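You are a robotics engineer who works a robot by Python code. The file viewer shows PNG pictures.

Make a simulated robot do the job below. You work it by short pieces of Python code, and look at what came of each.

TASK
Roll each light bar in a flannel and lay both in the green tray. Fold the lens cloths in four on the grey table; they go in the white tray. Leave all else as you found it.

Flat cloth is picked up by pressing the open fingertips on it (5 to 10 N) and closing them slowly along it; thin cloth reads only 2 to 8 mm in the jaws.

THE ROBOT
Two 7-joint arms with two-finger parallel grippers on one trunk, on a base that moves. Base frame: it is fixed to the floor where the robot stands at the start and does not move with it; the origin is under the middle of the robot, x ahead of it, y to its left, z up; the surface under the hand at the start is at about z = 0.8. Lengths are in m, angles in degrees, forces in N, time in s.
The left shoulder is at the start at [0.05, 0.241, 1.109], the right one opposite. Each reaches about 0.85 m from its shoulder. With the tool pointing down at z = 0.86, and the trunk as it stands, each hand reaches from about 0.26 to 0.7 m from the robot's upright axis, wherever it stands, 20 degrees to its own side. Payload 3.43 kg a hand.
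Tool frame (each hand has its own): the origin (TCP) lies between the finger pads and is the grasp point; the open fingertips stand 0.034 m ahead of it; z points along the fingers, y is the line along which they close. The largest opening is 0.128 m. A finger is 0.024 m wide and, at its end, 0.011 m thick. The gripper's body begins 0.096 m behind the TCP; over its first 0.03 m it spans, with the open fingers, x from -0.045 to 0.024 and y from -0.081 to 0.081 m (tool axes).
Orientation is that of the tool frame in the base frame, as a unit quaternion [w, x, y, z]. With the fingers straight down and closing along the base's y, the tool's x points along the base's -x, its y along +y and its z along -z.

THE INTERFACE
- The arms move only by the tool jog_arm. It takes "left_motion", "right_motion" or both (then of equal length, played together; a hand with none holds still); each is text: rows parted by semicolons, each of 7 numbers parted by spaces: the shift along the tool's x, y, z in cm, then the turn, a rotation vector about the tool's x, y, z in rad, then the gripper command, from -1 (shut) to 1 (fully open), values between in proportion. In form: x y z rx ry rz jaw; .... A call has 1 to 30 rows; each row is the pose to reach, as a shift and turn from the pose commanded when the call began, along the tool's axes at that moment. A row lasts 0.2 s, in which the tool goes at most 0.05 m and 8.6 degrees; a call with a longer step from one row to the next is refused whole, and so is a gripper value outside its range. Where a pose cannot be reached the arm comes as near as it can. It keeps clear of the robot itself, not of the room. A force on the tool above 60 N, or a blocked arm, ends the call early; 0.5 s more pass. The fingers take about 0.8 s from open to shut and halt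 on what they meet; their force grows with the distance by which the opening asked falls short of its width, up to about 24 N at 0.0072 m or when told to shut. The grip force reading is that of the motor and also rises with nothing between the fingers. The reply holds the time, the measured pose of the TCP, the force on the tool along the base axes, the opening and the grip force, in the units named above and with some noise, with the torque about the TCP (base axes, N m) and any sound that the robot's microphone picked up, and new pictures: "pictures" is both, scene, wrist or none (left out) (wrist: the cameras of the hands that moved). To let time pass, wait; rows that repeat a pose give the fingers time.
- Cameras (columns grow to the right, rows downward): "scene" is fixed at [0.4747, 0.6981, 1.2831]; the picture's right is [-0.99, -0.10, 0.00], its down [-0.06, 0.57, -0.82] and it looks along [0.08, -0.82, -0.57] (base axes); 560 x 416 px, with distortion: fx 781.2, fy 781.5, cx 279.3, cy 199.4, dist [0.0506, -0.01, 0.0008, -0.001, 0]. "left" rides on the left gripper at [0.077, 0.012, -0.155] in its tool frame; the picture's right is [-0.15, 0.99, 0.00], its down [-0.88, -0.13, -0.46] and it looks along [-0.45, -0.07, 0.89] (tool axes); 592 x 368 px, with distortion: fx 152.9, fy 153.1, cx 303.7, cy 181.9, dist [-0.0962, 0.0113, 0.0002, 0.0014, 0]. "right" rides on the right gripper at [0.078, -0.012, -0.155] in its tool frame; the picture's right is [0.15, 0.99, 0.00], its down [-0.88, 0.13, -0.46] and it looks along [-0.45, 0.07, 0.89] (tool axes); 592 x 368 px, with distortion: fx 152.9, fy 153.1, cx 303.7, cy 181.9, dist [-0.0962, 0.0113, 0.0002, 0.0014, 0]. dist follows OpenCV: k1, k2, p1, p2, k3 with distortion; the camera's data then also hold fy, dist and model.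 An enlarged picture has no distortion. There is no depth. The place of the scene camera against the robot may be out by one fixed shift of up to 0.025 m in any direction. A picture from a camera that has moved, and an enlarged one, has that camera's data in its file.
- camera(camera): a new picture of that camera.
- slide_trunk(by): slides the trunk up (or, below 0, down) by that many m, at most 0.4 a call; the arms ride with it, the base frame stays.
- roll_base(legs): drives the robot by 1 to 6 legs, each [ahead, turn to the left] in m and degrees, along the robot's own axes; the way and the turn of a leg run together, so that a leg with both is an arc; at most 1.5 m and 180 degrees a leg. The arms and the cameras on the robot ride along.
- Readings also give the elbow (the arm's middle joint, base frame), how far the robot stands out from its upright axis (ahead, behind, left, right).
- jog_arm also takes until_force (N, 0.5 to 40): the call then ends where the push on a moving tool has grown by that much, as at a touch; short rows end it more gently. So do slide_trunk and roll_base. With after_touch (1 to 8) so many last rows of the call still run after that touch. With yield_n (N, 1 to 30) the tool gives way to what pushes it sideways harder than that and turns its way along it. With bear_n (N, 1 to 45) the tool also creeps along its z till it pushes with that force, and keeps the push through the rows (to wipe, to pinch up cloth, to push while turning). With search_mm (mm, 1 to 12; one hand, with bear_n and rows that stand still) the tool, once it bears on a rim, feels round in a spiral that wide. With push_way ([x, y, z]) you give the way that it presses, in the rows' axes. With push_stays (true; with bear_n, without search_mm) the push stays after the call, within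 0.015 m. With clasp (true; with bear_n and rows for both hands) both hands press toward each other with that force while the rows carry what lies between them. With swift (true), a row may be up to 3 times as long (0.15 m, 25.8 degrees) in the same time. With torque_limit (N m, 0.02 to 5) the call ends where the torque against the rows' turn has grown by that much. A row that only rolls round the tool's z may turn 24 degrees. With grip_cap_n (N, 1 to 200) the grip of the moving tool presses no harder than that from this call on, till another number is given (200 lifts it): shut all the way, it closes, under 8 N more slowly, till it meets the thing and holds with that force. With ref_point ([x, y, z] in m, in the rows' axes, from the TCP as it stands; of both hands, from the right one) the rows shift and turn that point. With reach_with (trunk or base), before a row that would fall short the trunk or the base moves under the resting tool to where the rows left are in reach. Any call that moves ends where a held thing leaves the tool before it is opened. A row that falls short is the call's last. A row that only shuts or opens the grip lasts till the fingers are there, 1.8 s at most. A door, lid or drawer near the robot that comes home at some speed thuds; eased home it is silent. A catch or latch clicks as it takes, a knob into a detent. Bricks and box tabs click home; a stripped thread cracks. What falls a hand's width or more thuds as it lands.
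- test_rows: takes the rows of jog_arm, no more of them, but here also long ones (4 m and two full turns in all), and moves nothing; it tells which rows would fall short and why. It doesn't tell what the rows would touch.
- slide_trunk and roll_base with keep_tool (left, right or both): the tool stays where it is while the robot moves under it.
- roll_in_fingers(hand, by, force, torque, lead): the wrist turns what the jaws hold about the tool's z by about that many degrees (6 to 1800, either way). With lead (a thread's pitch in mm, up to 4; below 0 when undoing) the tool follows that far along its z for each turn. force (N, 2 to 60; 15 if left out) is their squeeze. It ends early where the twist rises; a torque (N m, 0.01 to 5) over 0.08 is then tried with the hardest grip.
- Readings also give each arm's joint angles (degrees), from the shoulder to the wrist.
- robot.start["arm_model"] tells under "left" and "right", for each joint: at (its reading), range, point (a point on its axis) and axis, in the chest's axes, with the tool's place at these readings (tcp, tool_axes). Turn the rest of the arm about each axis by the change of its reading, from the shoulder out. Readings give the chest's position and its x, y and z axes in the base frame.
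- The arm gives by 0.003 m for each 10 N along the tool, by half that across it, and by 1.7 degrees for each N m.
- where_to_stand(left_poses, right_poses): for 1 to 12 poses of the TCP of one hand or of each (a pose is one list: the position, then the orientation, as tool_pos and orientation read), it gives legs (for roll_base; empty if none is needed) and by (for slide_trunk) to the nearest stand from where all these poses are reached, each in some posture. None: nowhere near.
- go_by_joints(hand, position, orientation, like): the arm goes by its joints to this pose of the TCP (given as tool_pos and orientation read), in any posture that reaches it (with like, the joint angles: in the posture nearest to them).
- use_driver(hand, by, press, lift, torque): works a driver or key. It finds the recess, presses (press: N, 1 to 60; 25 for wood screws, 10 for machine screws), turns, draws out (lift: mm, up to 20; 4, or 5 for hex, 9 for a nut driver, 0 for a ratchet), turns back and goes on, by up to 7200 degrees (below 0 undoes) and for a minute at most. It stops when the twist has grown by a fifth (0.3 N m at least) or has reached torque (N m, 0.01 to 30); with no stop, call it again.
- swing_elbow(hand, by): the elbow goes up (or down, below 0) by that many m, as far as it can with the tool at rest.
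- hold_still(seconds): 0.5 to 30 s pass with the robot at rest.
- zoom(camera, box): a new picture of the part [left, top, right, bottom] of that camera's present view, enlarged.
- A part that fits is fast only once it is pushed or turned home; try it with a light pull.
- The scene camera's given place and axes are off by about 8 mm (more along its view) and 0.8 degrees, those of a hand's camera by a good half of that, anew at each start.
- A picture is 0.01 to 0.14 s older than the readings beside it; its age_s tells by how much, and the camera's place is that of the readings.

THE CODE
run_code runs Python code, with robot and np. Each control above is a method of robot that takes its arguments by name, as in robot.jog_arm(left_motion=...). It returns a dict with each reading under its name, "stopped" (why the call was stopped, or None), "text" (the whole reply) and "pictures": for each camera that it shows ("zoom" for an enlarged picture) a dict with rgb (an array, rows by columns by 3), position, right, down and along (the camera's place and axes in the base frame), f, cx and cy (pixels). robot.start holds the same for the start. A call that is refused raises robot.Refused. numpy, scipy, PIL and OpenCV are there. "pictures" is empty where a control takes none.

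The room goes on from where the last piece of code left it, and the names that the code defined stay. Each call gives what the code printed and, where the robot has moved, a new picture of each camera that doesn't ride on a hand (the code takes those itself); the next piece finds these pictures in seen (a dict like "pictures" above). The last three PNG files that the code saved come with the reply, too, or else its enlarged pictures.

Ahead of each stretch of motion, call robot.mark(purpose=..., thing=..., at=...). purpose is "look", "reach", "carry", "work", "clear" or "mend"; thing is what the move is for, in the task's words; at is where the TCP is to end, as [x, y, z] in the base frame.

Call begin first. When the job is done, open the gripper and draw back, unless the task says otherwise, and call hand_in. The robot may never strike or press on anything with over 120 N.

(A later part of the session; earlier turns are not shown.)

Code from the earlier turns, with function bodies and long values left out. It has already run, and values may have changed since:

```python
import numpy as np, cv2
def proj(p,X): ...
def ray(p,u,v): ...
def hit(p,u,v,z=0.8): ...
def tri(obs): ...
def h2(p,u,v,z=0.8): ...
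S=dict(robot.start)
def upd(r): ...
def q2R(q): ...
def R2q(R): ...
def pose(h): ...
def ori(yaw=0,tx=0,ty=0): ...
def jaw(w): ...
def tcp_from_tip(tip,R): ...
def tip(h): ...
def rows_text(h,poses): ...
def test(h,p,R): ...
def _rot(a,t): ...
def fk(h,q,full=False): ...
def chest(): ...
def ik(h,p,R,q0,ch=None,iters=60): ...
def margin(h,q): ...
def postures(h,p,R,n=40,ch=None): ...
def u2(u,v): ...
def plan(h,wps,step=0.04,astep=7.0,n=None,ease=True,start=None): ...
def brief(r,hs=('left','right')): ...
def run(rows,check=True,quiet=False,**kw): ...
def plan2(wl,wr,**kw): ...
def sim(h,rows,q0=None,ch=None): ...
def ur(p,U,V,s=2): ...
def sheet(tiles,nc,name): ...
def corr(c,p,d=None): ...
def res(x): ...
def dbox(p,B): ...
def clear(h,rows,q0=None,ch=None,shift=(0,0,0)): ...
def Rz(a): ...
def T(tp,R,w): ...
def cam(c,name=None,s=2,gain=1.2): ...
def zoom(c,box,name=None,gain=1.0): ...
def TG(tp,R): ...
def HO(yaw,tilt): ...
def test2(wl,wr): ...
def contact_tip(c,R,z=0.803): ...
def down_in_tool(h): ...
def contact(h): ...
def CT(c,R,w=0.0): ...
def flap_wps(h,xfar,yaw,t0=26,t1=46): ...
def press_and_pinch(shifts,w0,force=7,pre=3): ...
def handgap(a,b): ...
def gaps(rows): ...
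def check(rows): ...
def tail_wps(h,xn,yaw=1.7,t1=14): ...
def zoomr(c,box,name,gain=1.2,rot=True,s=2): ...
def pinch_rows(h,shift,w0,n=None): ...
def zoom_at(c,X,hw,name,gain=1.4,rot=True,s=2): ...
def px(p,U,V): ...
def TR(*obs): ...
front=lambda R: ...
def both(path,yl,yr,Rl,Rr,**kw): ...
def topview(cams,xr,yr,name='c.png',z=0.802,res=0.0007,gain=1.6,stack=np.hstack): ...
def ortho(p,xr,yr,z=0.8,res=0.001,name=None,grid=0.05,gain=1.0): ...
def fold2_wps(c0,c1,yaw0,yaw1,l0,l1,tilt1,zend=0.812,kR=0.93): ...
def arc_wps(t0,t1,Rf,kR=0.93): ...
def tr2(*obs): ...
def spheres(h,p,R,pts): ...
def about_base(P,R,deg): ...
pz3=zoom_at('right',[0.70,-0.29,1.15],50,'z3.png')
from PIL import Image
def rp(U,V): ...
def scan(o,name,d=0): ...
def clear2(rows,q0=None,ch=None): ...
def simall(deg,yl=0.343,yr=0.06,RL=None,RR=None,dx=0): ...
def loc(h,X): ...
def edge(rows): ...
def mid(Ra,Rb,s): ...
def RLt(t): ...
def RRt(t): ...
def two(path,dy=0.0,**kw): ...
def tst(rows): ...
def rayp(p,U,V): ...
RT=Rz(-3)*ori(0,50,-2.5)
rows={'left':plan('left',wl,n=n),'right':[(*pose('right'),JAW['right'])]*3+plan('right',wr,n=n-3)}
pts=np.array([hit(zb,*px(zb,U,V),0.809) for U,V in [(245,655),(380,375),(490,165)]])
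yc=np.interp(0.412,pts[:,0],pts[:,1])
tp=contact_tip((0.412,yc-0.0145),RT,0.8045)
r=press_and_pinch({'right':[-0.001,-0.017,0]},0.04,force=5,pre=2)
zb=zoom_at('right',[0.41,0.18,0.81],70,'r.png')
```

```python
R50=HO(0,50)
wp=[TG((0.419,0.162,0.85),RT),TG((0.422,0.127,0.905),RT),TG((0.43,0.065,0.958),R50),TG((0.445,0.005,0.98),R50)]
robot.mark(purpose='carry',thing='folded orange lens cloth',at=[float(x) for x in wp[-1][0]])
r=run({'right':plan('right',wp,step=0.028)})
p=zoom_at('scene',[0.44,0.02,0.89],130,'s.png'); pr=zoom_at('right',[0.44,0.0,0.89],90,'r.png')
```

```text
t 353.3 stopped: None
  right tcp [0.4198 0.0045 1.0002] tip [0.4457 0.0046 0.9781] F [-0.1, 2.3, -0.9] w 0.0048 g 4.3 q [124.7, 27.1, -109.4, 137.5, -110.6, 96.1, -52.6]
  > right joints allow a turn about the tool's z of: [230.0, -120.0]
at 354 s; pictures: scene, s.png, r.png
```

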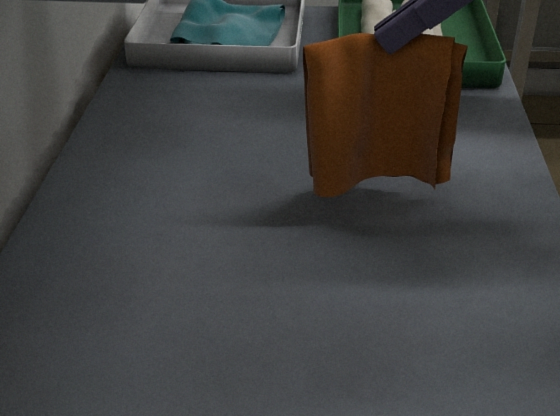

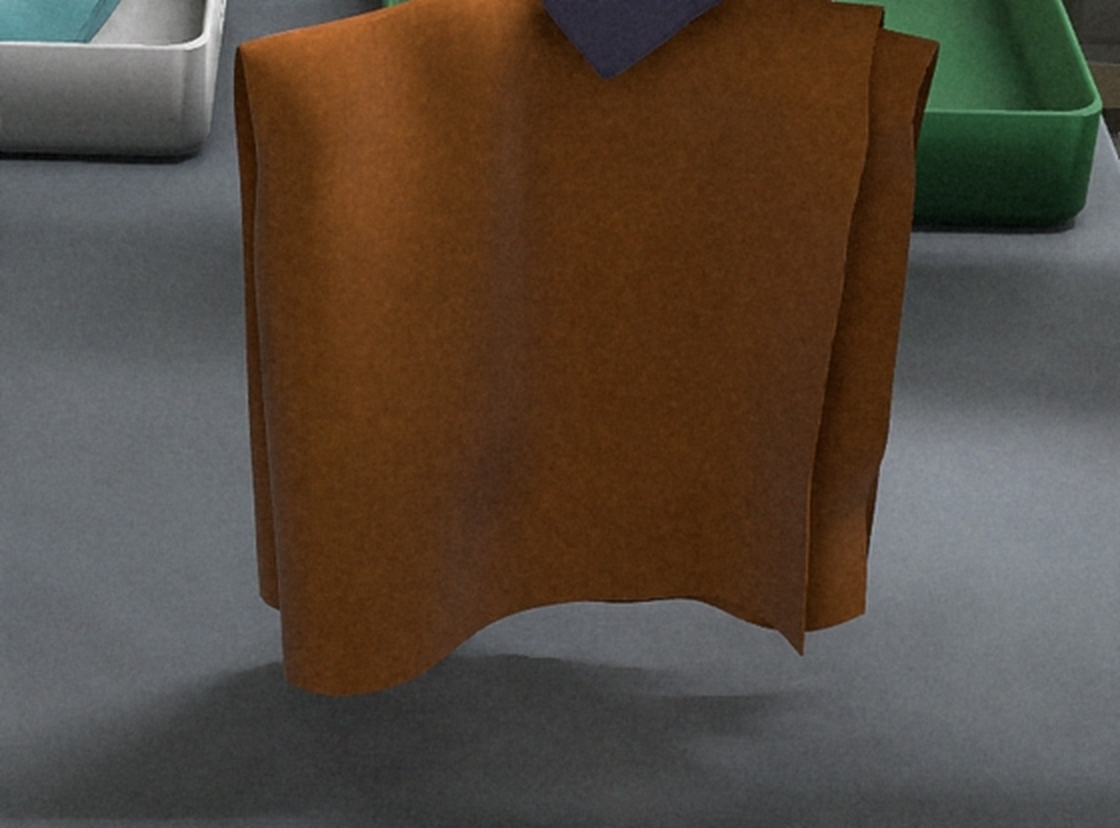

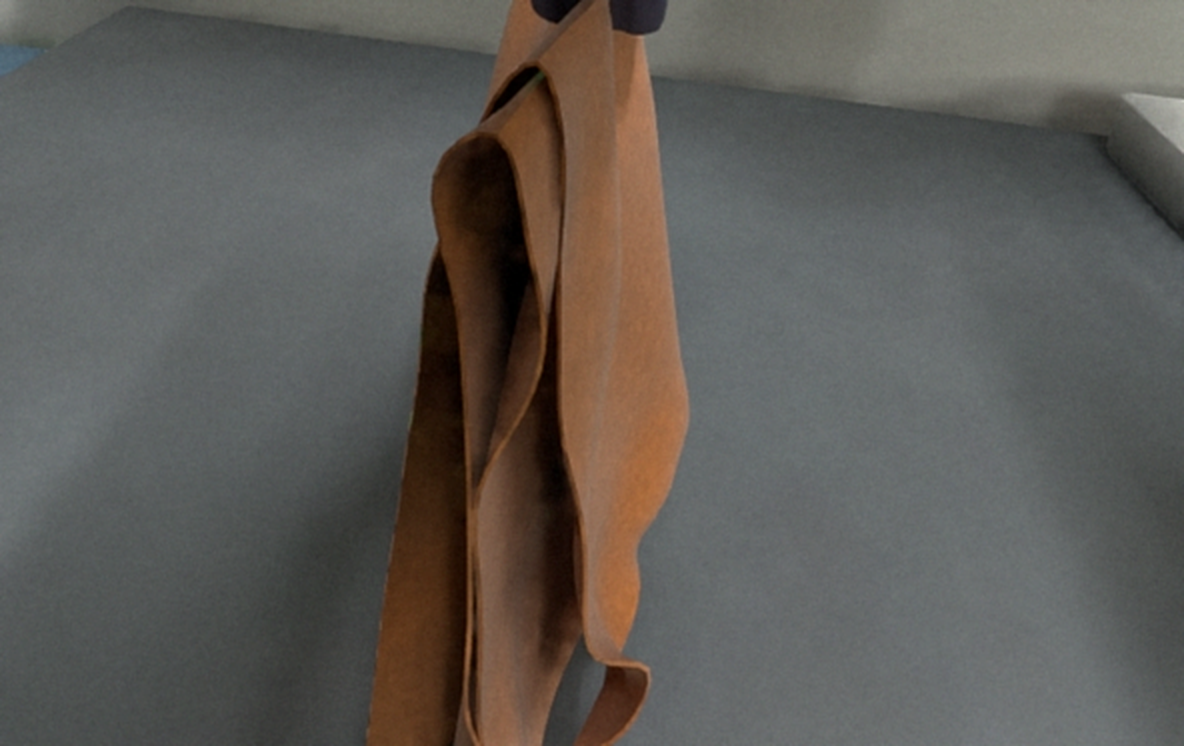

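```python
robot.mark(purpose='carry',thing='folded orange lens cloth',at=[float(x) for x in TG((0.672,-0.478,0.835),HO(2,50))[0]])
r=upd(robot.roll_base(legs=[[0,-20]])); brief(r); print(S['chest position'],S['chest axes'][0])
wp=[TG((0.545,-0.185,0.975),HO(-10,54)),TG((0.638,-0.25,0.966),HO(0,58)),TG((0.667,-0.33,0.957),HO(2,58)),TG((0.67,-0.385,0.932),HO(2,55)),TG((0.671,-0.425,0.90),HO(2,52))]
rows={'right':plan('right',wp,step=0.028)}
check(rows)
full={'right':plan('right',wp+[TG((0.672,-0.478,0.835),HO(2,50))],step=0.028)}; check(full)
if tst(full): r=run(rows)
p=zoom('scene',[120,0,320,90],'s.png',gain=1.3); pr=zoom_at('right',[0.66,-0.39,0.84],90,'r.png')
```

```text
t 355.8 stopped: None
  left tcp [0.3818 0.3556 1.1844] tip [0.3986 0.3709 1.1591] F [-1.9, 0.3, 0.3] w 0.0347 g 0.0 q [153.8, 56.5, -111.6, 117.4, 91.4, -108.6, 89.1]
  right tcp [ 0.3951 -0.1476  0.9996] tip [ 0.4194 -0.1565  0.9776] F [0.3, 0.0, -0.8] w 0.0048 g 4.0 q [124.5, 26.9, -109.5, 137.4, -110.7, 96.2, -52.4]
[-0.0284, 0.0004, 1.1082] [1.0, 0.0046, 0.0]
right rows 20 ik True shelf clearance 0.026 at row 13 min margin 6 q end [ 119.   57. -141.   85. -109.   19. -135.] elbow [ 0.187 -0.494  1.181]
hand gap 0.281 at row 0
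right rows 23 ik True shelf clearance 0.027 at row 13 min margin 3 q end [ 108.   57. -140.   73.  -83.   11. -163.] elbow [ 0.199 -0.493  1.149]
hand gap 0.281 at row 0
every row is in reach
t 360.6 stopped: None
  right tcp [ 0.6439 -0.427   0.9208] tip [ 0.6708 -0.426   0.9   ] F [-0.8, 1.2, 0.3] w 0.0048 g 4.3 q [108.6, 62.3, -124.4, 84.8, -110.9, 25.5, -140.7]
  > right joints allow a turn about the tool's z of: [330.0, -40.0]
at 361 s; pictures: scene, s.png, r.png
```

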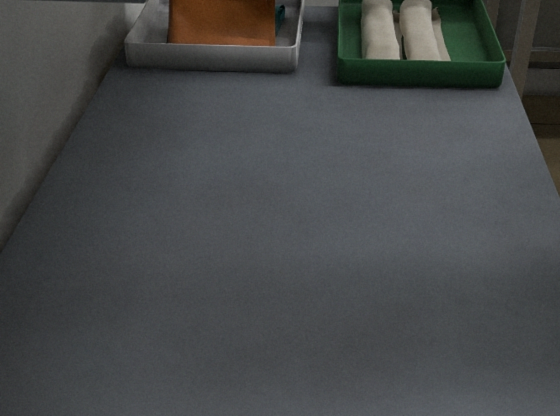

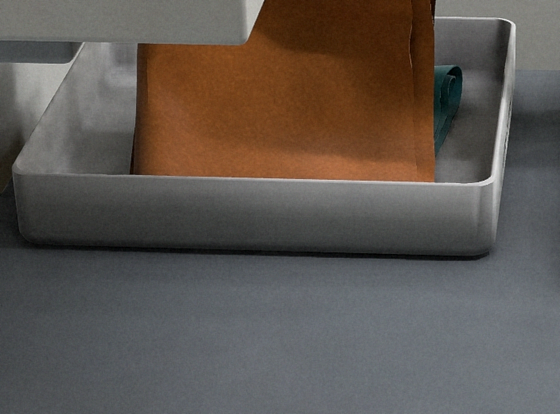

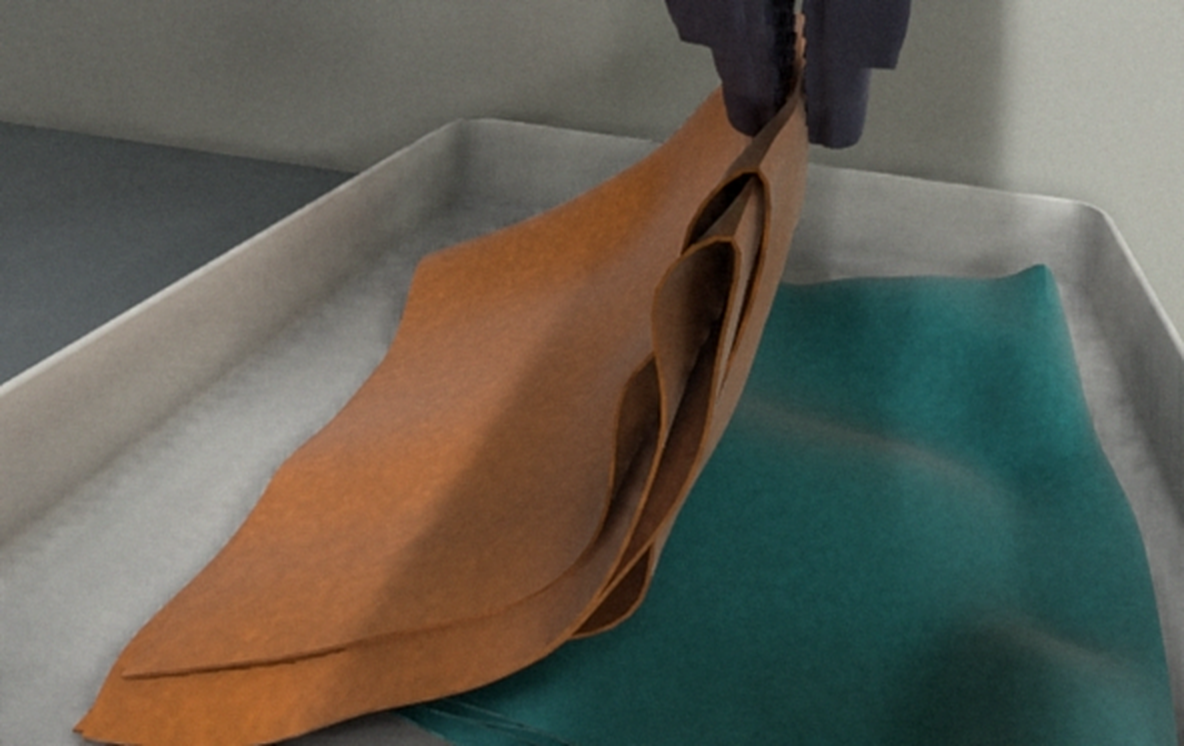

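```python
print(hit(pr,*px(pr,75,733),0.808),hit(pr,*px(pr,125,675),0.812))
Rr=HO(2,50)
rows=plan('right',[TG((0.671,-0.457,0.868),HO(2,51)),TG((0.671,-0.476,0.838),Rr)],step=0.02)
r=run({'right':rows},quiet=True)
pr0=zoom_at('right',[0.66,-0.41,0.81],100,'z.png')
robot.mark(purpose='clear',thing='folded orange lens cloth',at=[float(x) for x in tcp_from_tip((0.635,-0.47,0.905),Rr)])
rows=[T((0.671,-0.479,0.834),Rr,0.022)]*3
rows+=plan('right',[T((0.665,-0.482,0.862),Rr,0.022),T((0.635,-0.47,0.905),Rr,0.022)],step=0.025,start=rows[-1])
r=run({'right':rows})
pr=zoom_at('right',[0.66,-0.41,0.81],80,'r.png'); p=zoom('scene',[130,0,310,80],'s.png',gain=1.3)
```

```text
[ 0.5794 -0.3347  0.808 ] [ 0.5862 -0.3368  0.812 ]
t 364.4 stopped: None
  right tcp [ 0.6094 -0.4709  0.9273] tip [ 0.6354 -0.4699  0.9054] F [0.4, -0.6, -0.7] w 0.0218 g 0.1 q [109.0, 71.0, -120.0, 86.7, -100.9, 30.3, -156.9]
  > right joints allow a turn about the tool's z of: [330.0, -10.0]
at 364 s; pictures: scene, z.png, r.png, s.png
```

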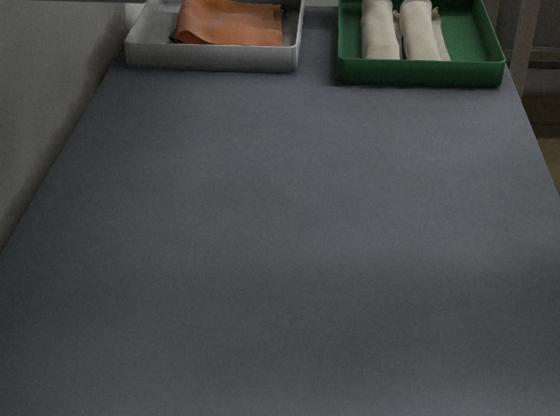

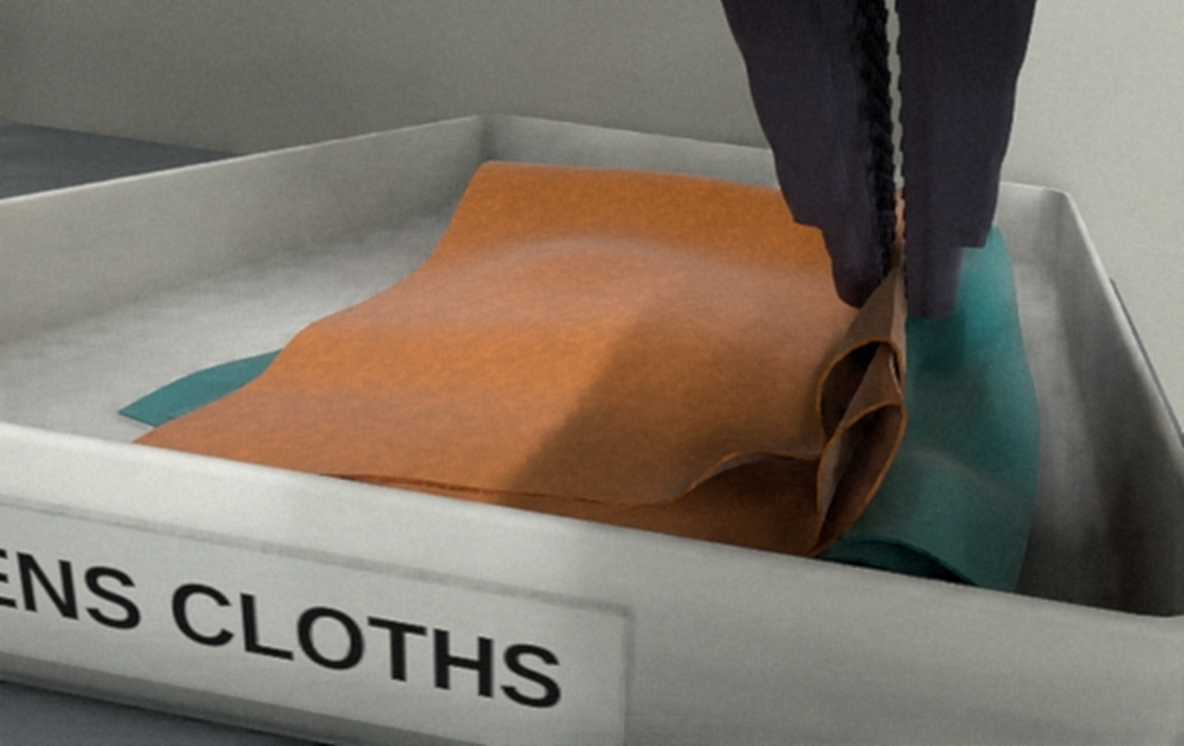

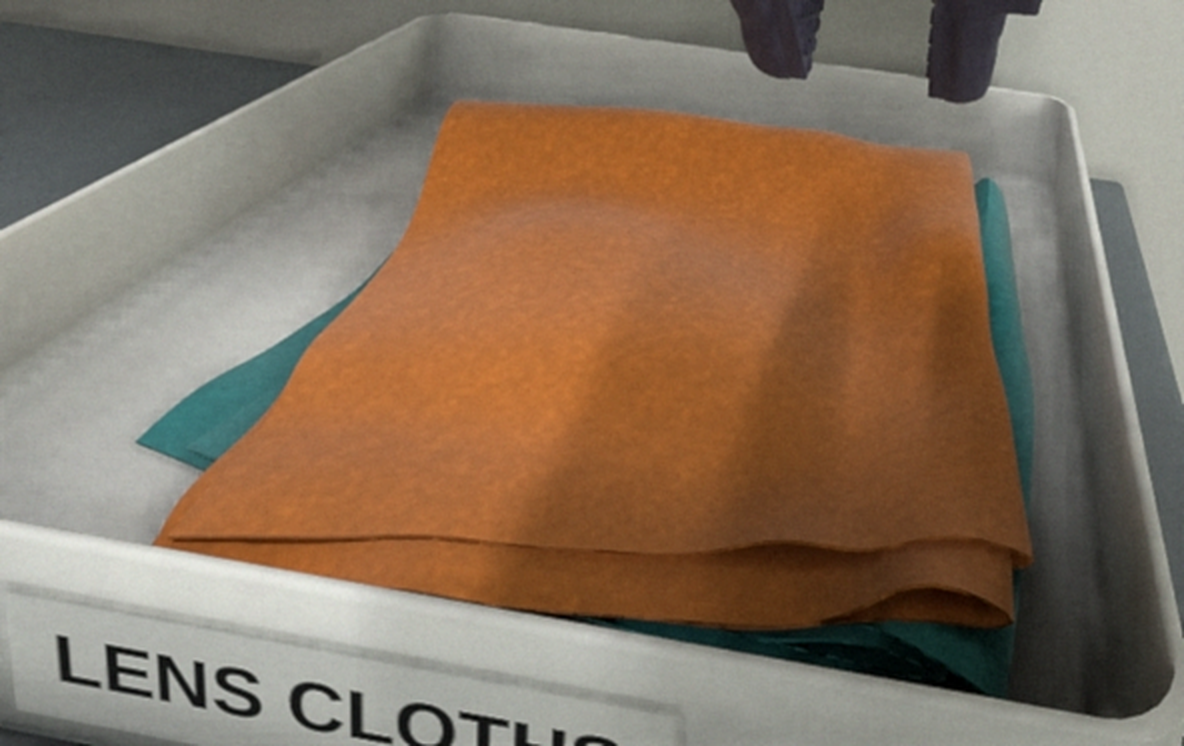

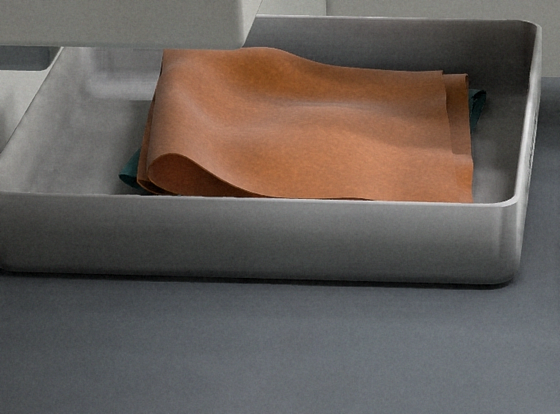

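```python
print(hit(pz3,*px(pz3,1128,520),1.145),hit(pz3,*px(pz3,826,30),1.19))
wp=[T((0.55,-0.45,0.945),HO(0,50),0.024),T((0.475,-0.41,1.05),HO(0,48),0.03),T((0.485,-0.37,1.185),HO(0,46),0.032),T((0.57,-0.345,1.245),HO(0,44),0.032)]
rows={'right':plan('right',wp)}
check(rows); tst(rows)
robot.mark(purpose='reach',thing='pink lens cloth',at=[float(x) for x in tcp_from_tip((0.65,-0.37,1.16),HO(0,45))])
r=run(rows)
pr1=cam('right','r.png'); pk1=zoom_at('right',[0.70,-0.31,1.155],62,'z.png')
```

```text
[ 0.691  -0.3963  1.145 ] [ 0.8553 -0.3851  1.19  ]
right rows 15 ik True shelf clearance 0.067 at row 0 min margin 18 q end [ 137.   50.  -97.   78.  -87.   86. -152.] elbow [ 0.171 -0.466  1.262]
hand gap 0.505 at row 12
every row is in reach
t 367.9 stopped: None
  right tcp [ 0.5476 -0.3464  1.2693] tip [ 0.5711 -0.3463  1.2448] F [-2.9, 1.0, -0.8] w 0.0298 g 0.1 q [136.8, 50.1, -96.9, 77.2, -87.2, 86.1, -152.8]
  > right joints allow a turn about the tool's z of: [320.0, -20.0]
at 368 s; pictures: scene, r.png, z.png
```

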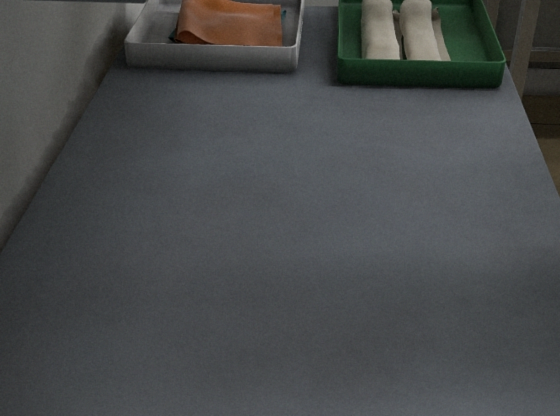

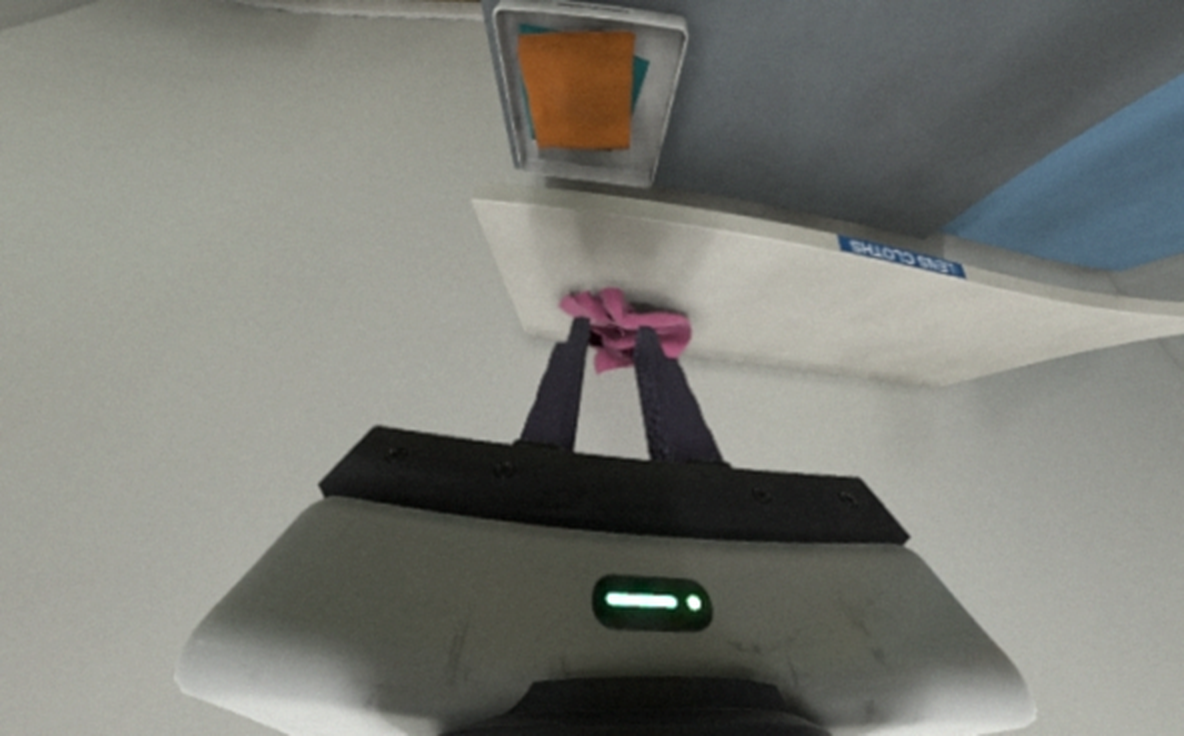

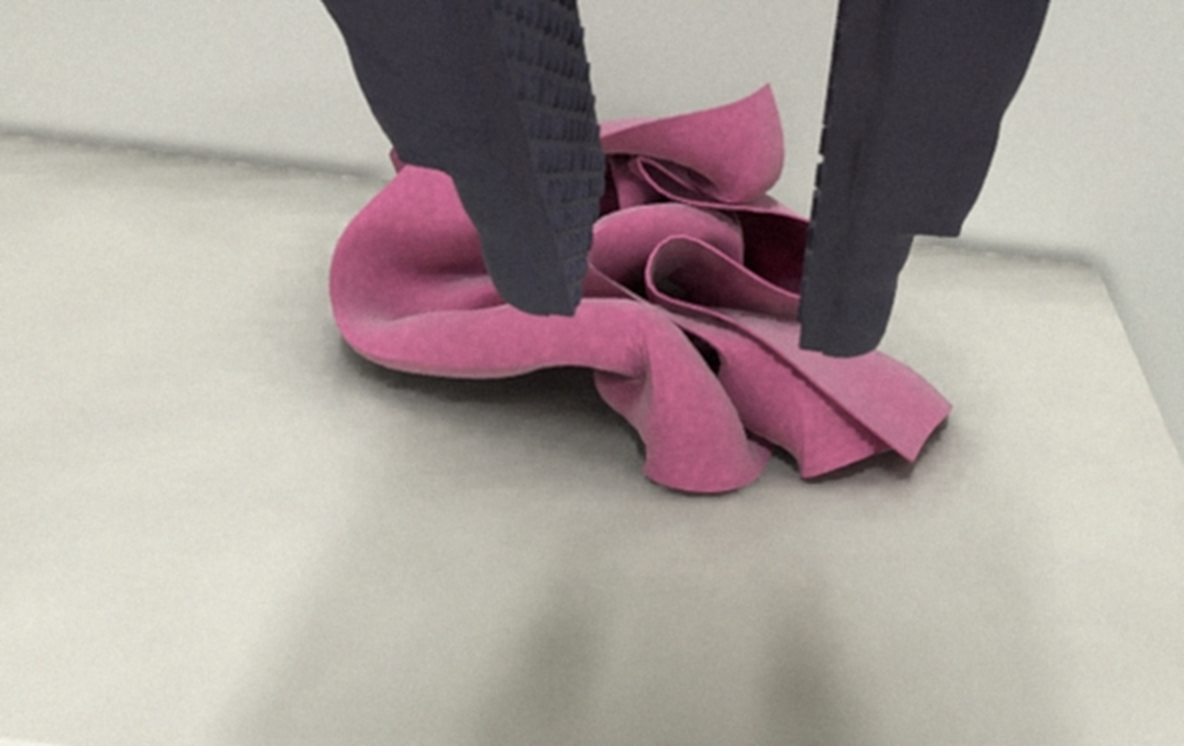

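```python
print('A',TR((pz3,826,30),(pk1,769,84)))
print('B',TR((pz3,1128,520),(pk1,912,462)))
print('B2',TR((pz3,1117,460),(pk1,951,405)))
print('fold',TR((pz3,970,528),(pk1,805,477)))
print('A loop',TR((pz3,660,110),(pk1,637,160)))
print('loop',TR((pz3,770,210),(pk1,682,236)))
pk2=zoom_at('right',[0.78,-0.35,1.19],20,'z.png'); pk3=zoom_at('right',[0.69,-0.385,1.15],20,'z2.png')
```

```text
A (array([ 0.754 , -0.3439,  1.2154]), np.float64(0.4))
B (array([ 0.6824, -0.3909,  1.149 ]), np.float64(1.2))
B2 (array([ 0.7092, -0.4014,  1.1493]), np.float64(2.2))
fold (array([ 0.6809, -0.3664,  1.1411]), np.float64(0.0))
A loop (array([ 0.7389, -0.3117,  1.1944]), np.float64(1.0))
loop (array([ 0.7123, -0.3283,  1.1857]), np.float64(1.0))
at 368 s; pictures: z.png, z2.png
```

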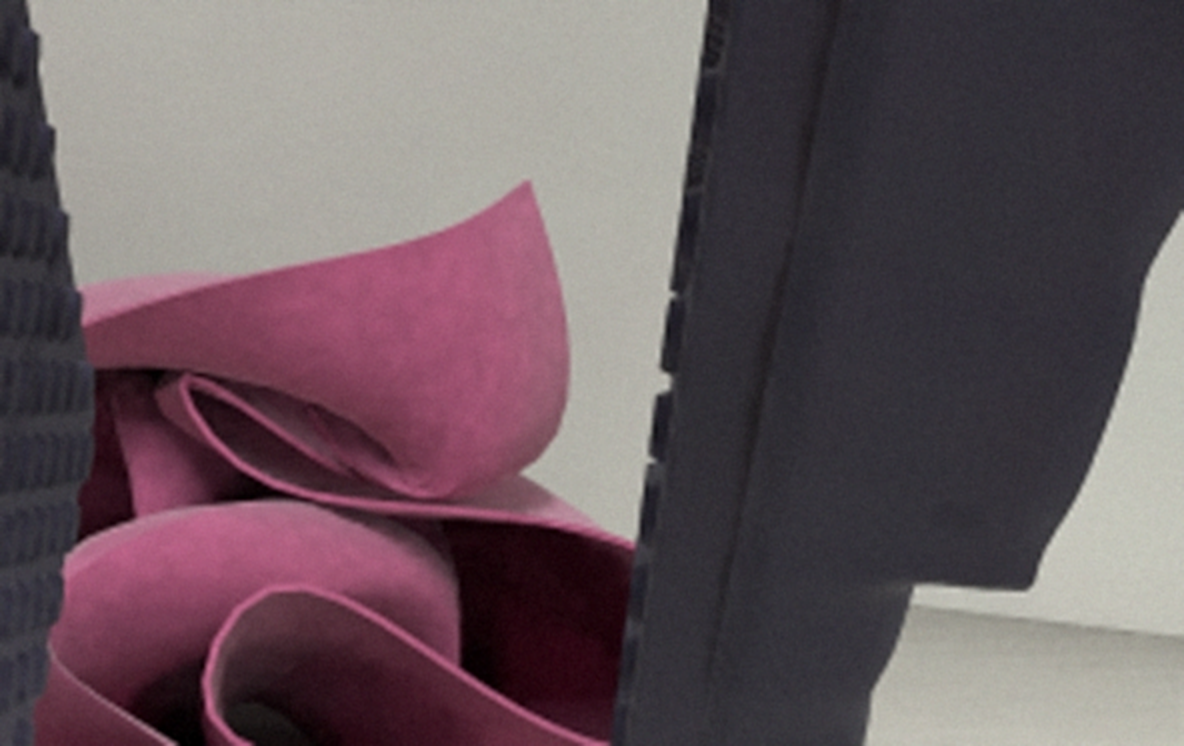

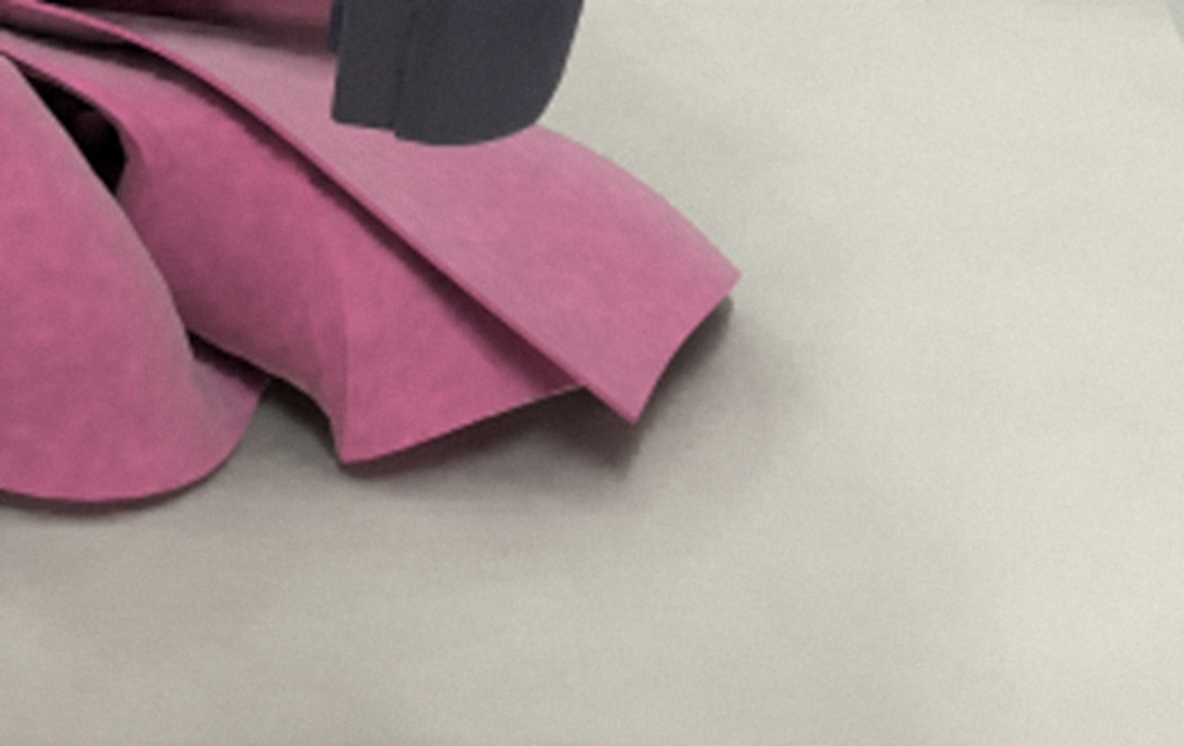

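```python
A=np.array([0.754,-0.3439,1.2154])
c0,C0=chest()
for dx in (0,0.05,0.083):
  for tilt in (30,38,46,55):
    Rg=ori(-70,tilt,0); tp=A+np.array([0,0.005,-0.015])
    P,R=pose('right')
    rows=plan('right',[T(tp,Rg,0.03)],start=(P+np.array([dx,0,0]),R,0))
    o=sim('right',rows,ch=(c0+np.array([dx,0,0]),C0))
    print(dx,tilt,all(x[1] for x in o),o[-1][0].round())
print(S['stands out'])
```

```text
0 30 False [ 121.   18. -105.   20.  -75.   80. -108.]
0 38 False [ 118.   10.  -99.    2.  -78.   78. -118.]
0 46 False [ 118.   13.  -95.    7.  -83.   71. -116.]
0 55 True [119.  33. -98.  47. -92.  59. -94.]
0.05 30 False [ 123.   19. -102.   20.  -78.   86. -109.]
0.05 38 True [ 122.   20.  -98.   22.  -83.   81. -108.]
0.05 46 True [123.  34. -99.  50. -88.  71. -94.]
0.05 55 True [123.  43. -99.  67. -96.  62. -84.]
0.083 30 False [ 123.   14.  -99.   11.  -82.   91. -114.]
0.083 38 True [126.  32. -99.  45. -84.  81. -97.]
0.083 46 True [126.  41. -99.  63. -90.  73. -88.]
0.083 55 True [126.  49. -99.  77. -98.  64. -79.]
[0.61, 0.28, 0.56, 0.53]
at 368 s; pictures: none, as the robot has not moved
```

```python
Rg=ori(-72,37,0); f=Rg.apply([0,0,1]); tpg=A+np.array([0.004,0.005,-0.014])
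robot.mark(purpose='reach',thing='pink lens cloth',at=[float(x) for x in tcp_from_tip(tpg,Rg)])
r=upd(robot.roll_base(legs=[[0.08,0]])); brief(r); print(S['chest position'])
pk4=zoom_at('right',A+np.array([0,0.01,-0.015]),28,'z0.png')
rows={'right':plan('right',[T(tpg-0.045*f+np.array([0,0,0.006]),Rg,0.03)],astep=7.5)}
check(rows)
r=run(rows)
pk5=zoom_at('right',A+np.array([0,0.0,-0.005]),45,'z.png')
```

```text
t 369.4 stopped: None
  left tcp [0.4622 0.3553 1.1848] tip [0.479  0.3706 1.1595] F [-1.8, 0.1, -0.2] w 0.0347 g 0.1 q [153.8, 56.5, -111.6, 117.5, 91.4, -108.5, 89.2]
  right tcp [ 0.6276 -0.3463  1.2695] tip [ 0.6512 -0.3462  1.245 ] F [-0.8, -0.5, 0.2] w 0.0298 g 0.0 q [136.9, 50.3, -96.9, 77.5, -87.3, 85.9, -152.7]
[0.0519, 0.0004, 1.1088]
right rows 13 ik True shelf clearance 0.160 at row 9 min margin 22 q end [130.  28. -98.  38. -83.  88. -99.] elbow [ 0.323 -0.368  1.287]
hand gap 0.498 at row 9
t 372.4 stopped: None
  right tcp [ 0.7114 -0.3386  1.2697] tip [ 0.732  -0.3387  1.2426] F [-1.5, -0.6, -0.8] w 0.0298 g 0.1 q [129.1, 28.3, -96.8, 38.1, -84.7, 87.8, -98.2]
  > right joints allow a turn about the tool's z of: [270.0, -70.0]
at 372 s; pictures: scene, z0.png, z.png
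```

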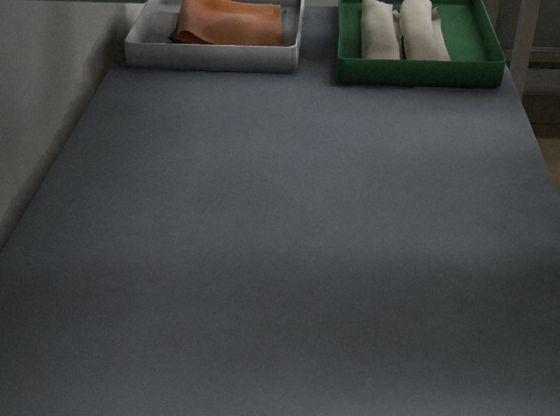

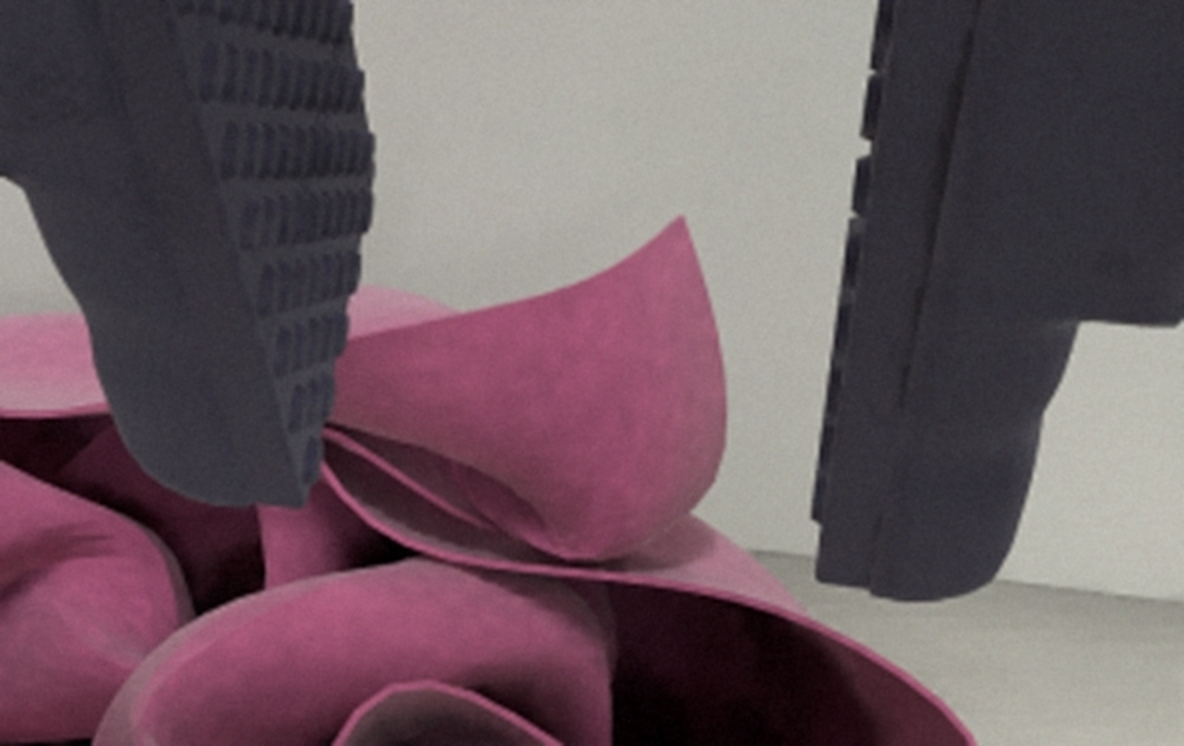

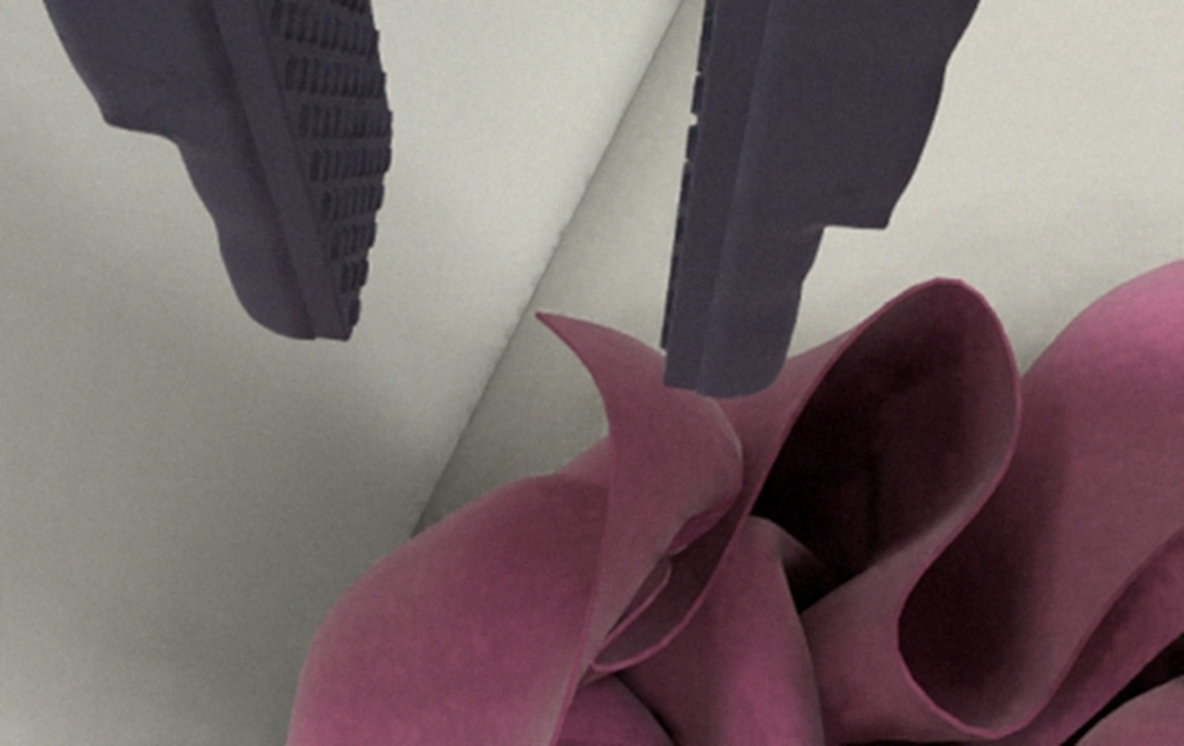

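```python
def curve(pa,ca,pb,cb):
    cb=np.array(cb,float); t=np.linspace(0,len(cb)-1,200); B=np.c_[np.interp(t,range(len(cb)),cb[:,0]),np.interp(t,range(len(cb)),cb[:,1])]
    out=[]
    for U,V in ca:
        res=[TR((pa,U,V),(pb,*b)) for b in B]; i=int(np.argmin([x[1] for x in res])); out.append(res[i][0]); print('  ',res[i][0].round(4),res[i][1])
    return np.array(out)
A=TR((pk4,682,215),(pk5,536,314)); print(A); A=A[0]
print('top'); E1=curve(pk4,[(640,250),(590,280),(500,305),(400,325)],pk5,[(536,314),(570,345),(598,385),(610,440),(606,520),(595,600),(585,660)])
print('side'); E2=curve(pk4,[(705,290),(722,370),(724,450),(700,505)],pk5,[(536,314),(600,325),(660,355),(715,400),(742,455),(735,490),(690,520)])
print('in tool axes about the planned tip (mm):')
for X in [A,*E1,*E2]: print((Rg.inv().apply(X-tpg)*1000).round(1))
```

```text
(array([ 0.7563, -0.344 ,  1.2159]), np.float64(4.3))
top
   [ 0.7473 -0.3401  1.2145] 0.1
   [ 0.7434 -0.3361  1.2124] 0.0
   [ 0.7397 -0.3283  1.2103] 0.2
   [ 0.7374 -0.3195  1.2079] 0.2
side
   [ 0.7485 -0.3466  1.2109] 0.1
   [ 0.7496 -0.3491  1.2024] 0.0
   [ 0.7502 -0.3502  1.1939] 0.2
   [ 0.7473 -0.3486  1.1891] 0.2
in tool axes about the planned tip (mm):
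[ -7.1   5.4 -12.6]
[ -0.9  -1.  -16.9]
[  4.2  -3.9 -17.6]
[ 12.9  -5.5 -18.1]
[ 22.3  -5.9 -17.6]
[ -6.7  -4.2 -13.3]
[-7.8 -9.  -5.9]
[ -7.4 -13.7   1.3]
[ -4.3 -18.2   3.4]
at 372 s; pictures: none, as the robot has not moved
```

```python
tpg2=tpg+Rg.apply([-0.002,-0.005,-0.002])
rows=plan('right',[T(tpg2-0.022*f,Rg,0.032),T(tpg2,Rg,0.032)],step=0.014)
r=run({'right':rows},quiet=True)
pk6=zoom_at('right',A+np.array([-0.005,0.0,-0.008]),36,'z0.png')
t3=tpg2+Rg.apply([0,-0.002,0])
r=run({'right':[T(tpg2,Rg,0.022),T(t3,Rg,0.014)]+[TG(t3,Rg)]*3})
pk7=zoom_at('right',A+np.array([-0.005,0.0,-0.008]),36,'z.png')
```

```text
t 375.8 stopped: None
  right tcp [ 0.7316 -0.3432  1.2263] tip [ 0.7522 -0.3431  1.1992] F [0.9, 1.9, 0.8] w 0.0018 g 24.3 q [124.7, 31.3, -96.9, 42.8, -85.5, 82.9, -96.7]
  > right joints allow a turn about the tool's z of: [270.0, -70.0]
at 376 s; pictures: scene, z0.png, z.png
```

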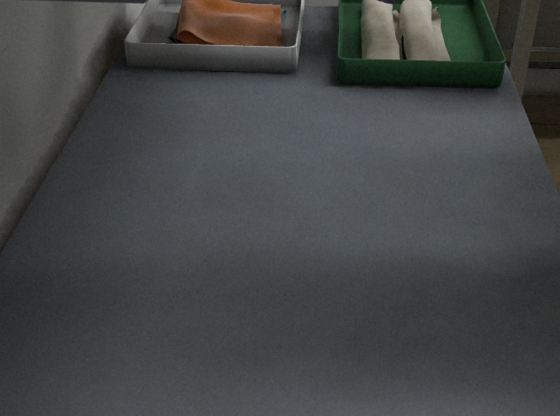

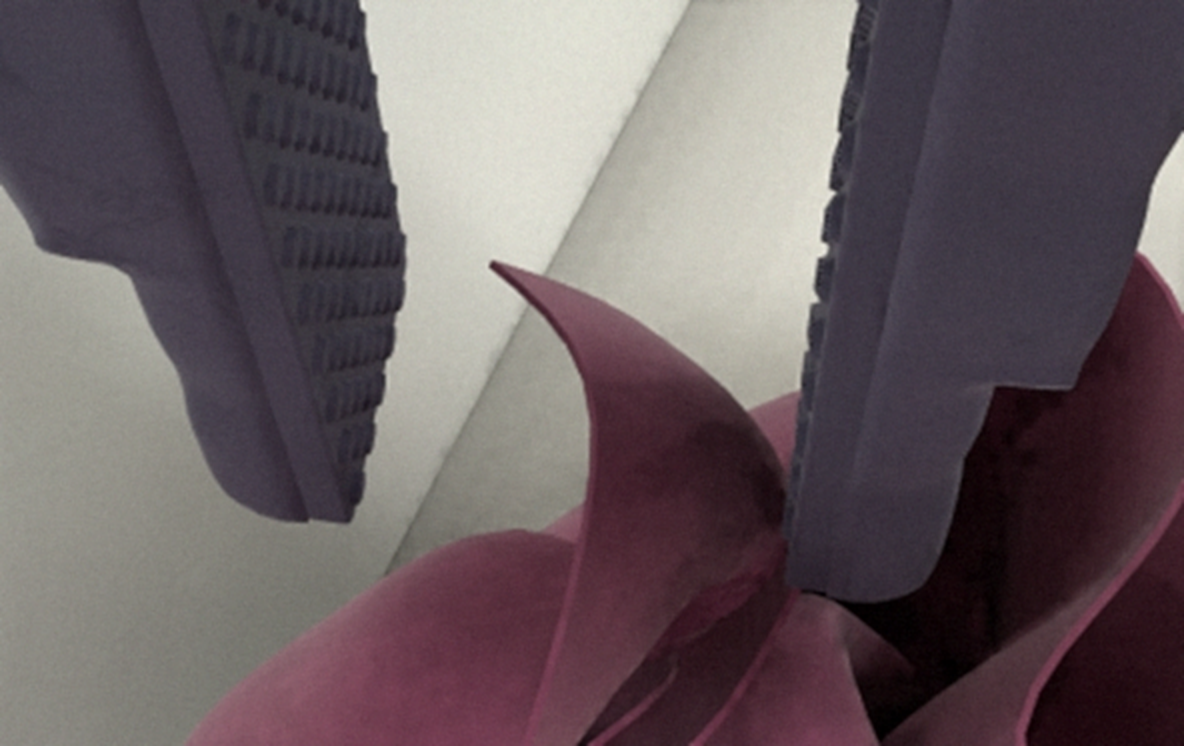

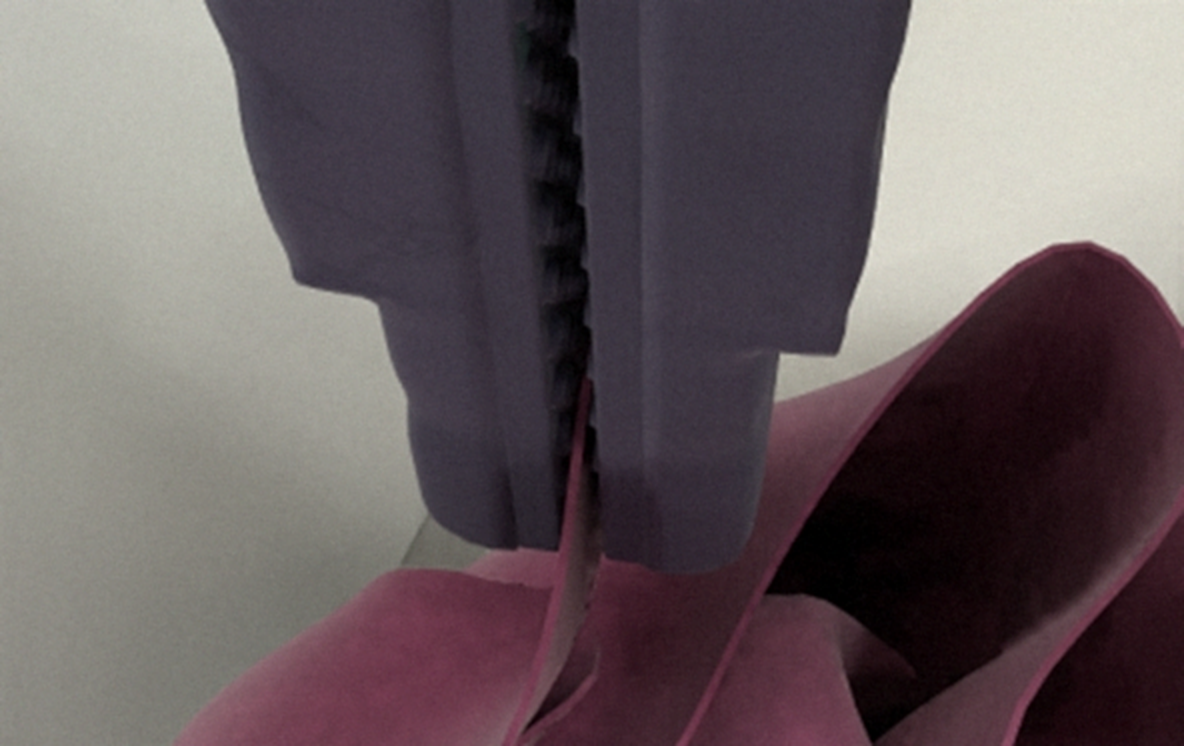

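```python
cA=np.array([-0.005,0,0.034-0.014])   # corner in the right tool frame
R0=pose('right')[1]; R1=HO(8,52)
wp=[TG((0.735,-0.335,1.265),mid(R0,R1,0.2)),TG((0.675,-0.255,1.38),mid(R0,R1,0.65)),TG((0.585,-0.11,1.45),R1)]
rows={'right':plan('right',wp,step=0.03)}
check(rows)
robot.mark(purpose='carry',thing='pink lens cloth',at=[float(x) for x in wp[-1][0]+np.array([-0.152,0,0])])
r=run(rows)
pr=cam('right','r.png')
```

```text
right rows 17 ik True shelf clearance 0.126 at row 0 min margin 19 q end [ 151.   11.  -87.   42.  -82.   96. -152.] elbow [ 0.253 -0.278  1.379]
hand gap 0.312 at row 16
t 379.7 stopped: None
  right tcp [ 0.5588 -0.1137  1.4708] tip [ 0.5854 -0.1099  1.45  ] F [0.1, -0.8, 0.1] w 0.0018 g 23.6 q [151.3, 10.9, -88.3, 42.3, -81.1, 95.8, -152.3]
  > right joints allow a turn about the tool's z of: [330.0, -20.0]
at 380 s; pictures: scene, r.png
```

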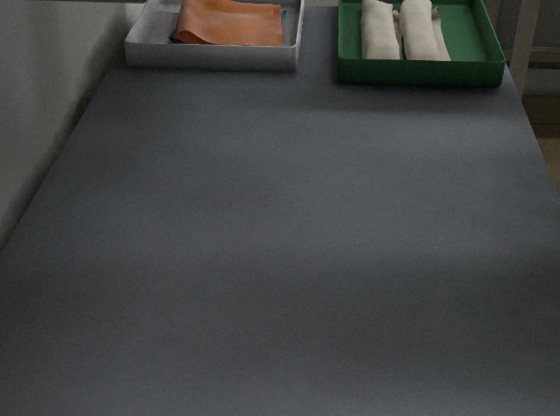

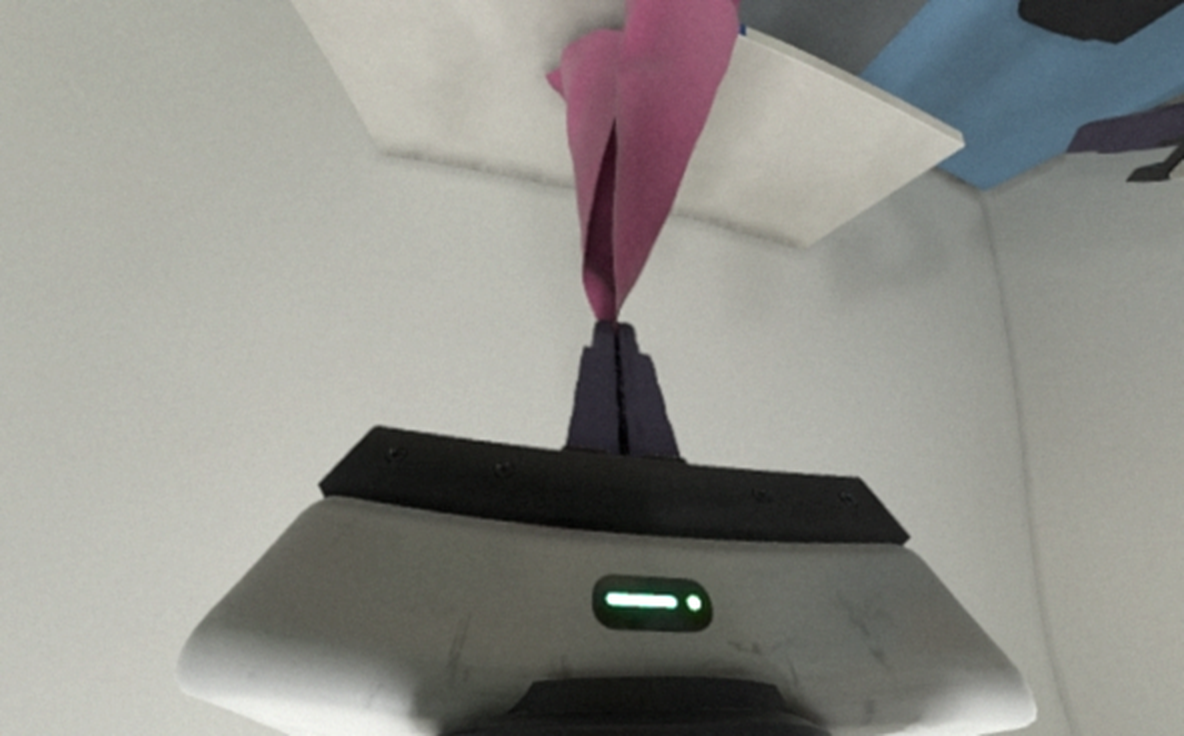

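```python
r=upd(robot.roll_base(legs=[[-0.152,0]])); brief(r); print(S['chest position'],S['chest axes'][0])
pr=cam('right','r.png')
```

```text
t 383.7 stopped: None
  left tcp [0.3109 0.3547 1.1849] tip [0.3277 0.37   1.1596] F [-2.4, -0.3, 0.1] w 0.0347 g 0.1 q [153.8, 56.5, -111.6, 117.5, 91.4, -108.5, 89.1]
  right tcp [ 0.4067 -0.1141  1.471 ] tip [ 0.4332 -0.1104  1.45  ] F [-0.7, 1.4, 0.8] w 0.0018 g 23.7 q [151.3, 10.6, -88.3, 41.6, -81.1, 96.1, -152.6]
[-0.0993, -0.0003, 1.1086] [1.0, 0.0043, 0.0004]
at 384 s; pictures: scene, r.png
```

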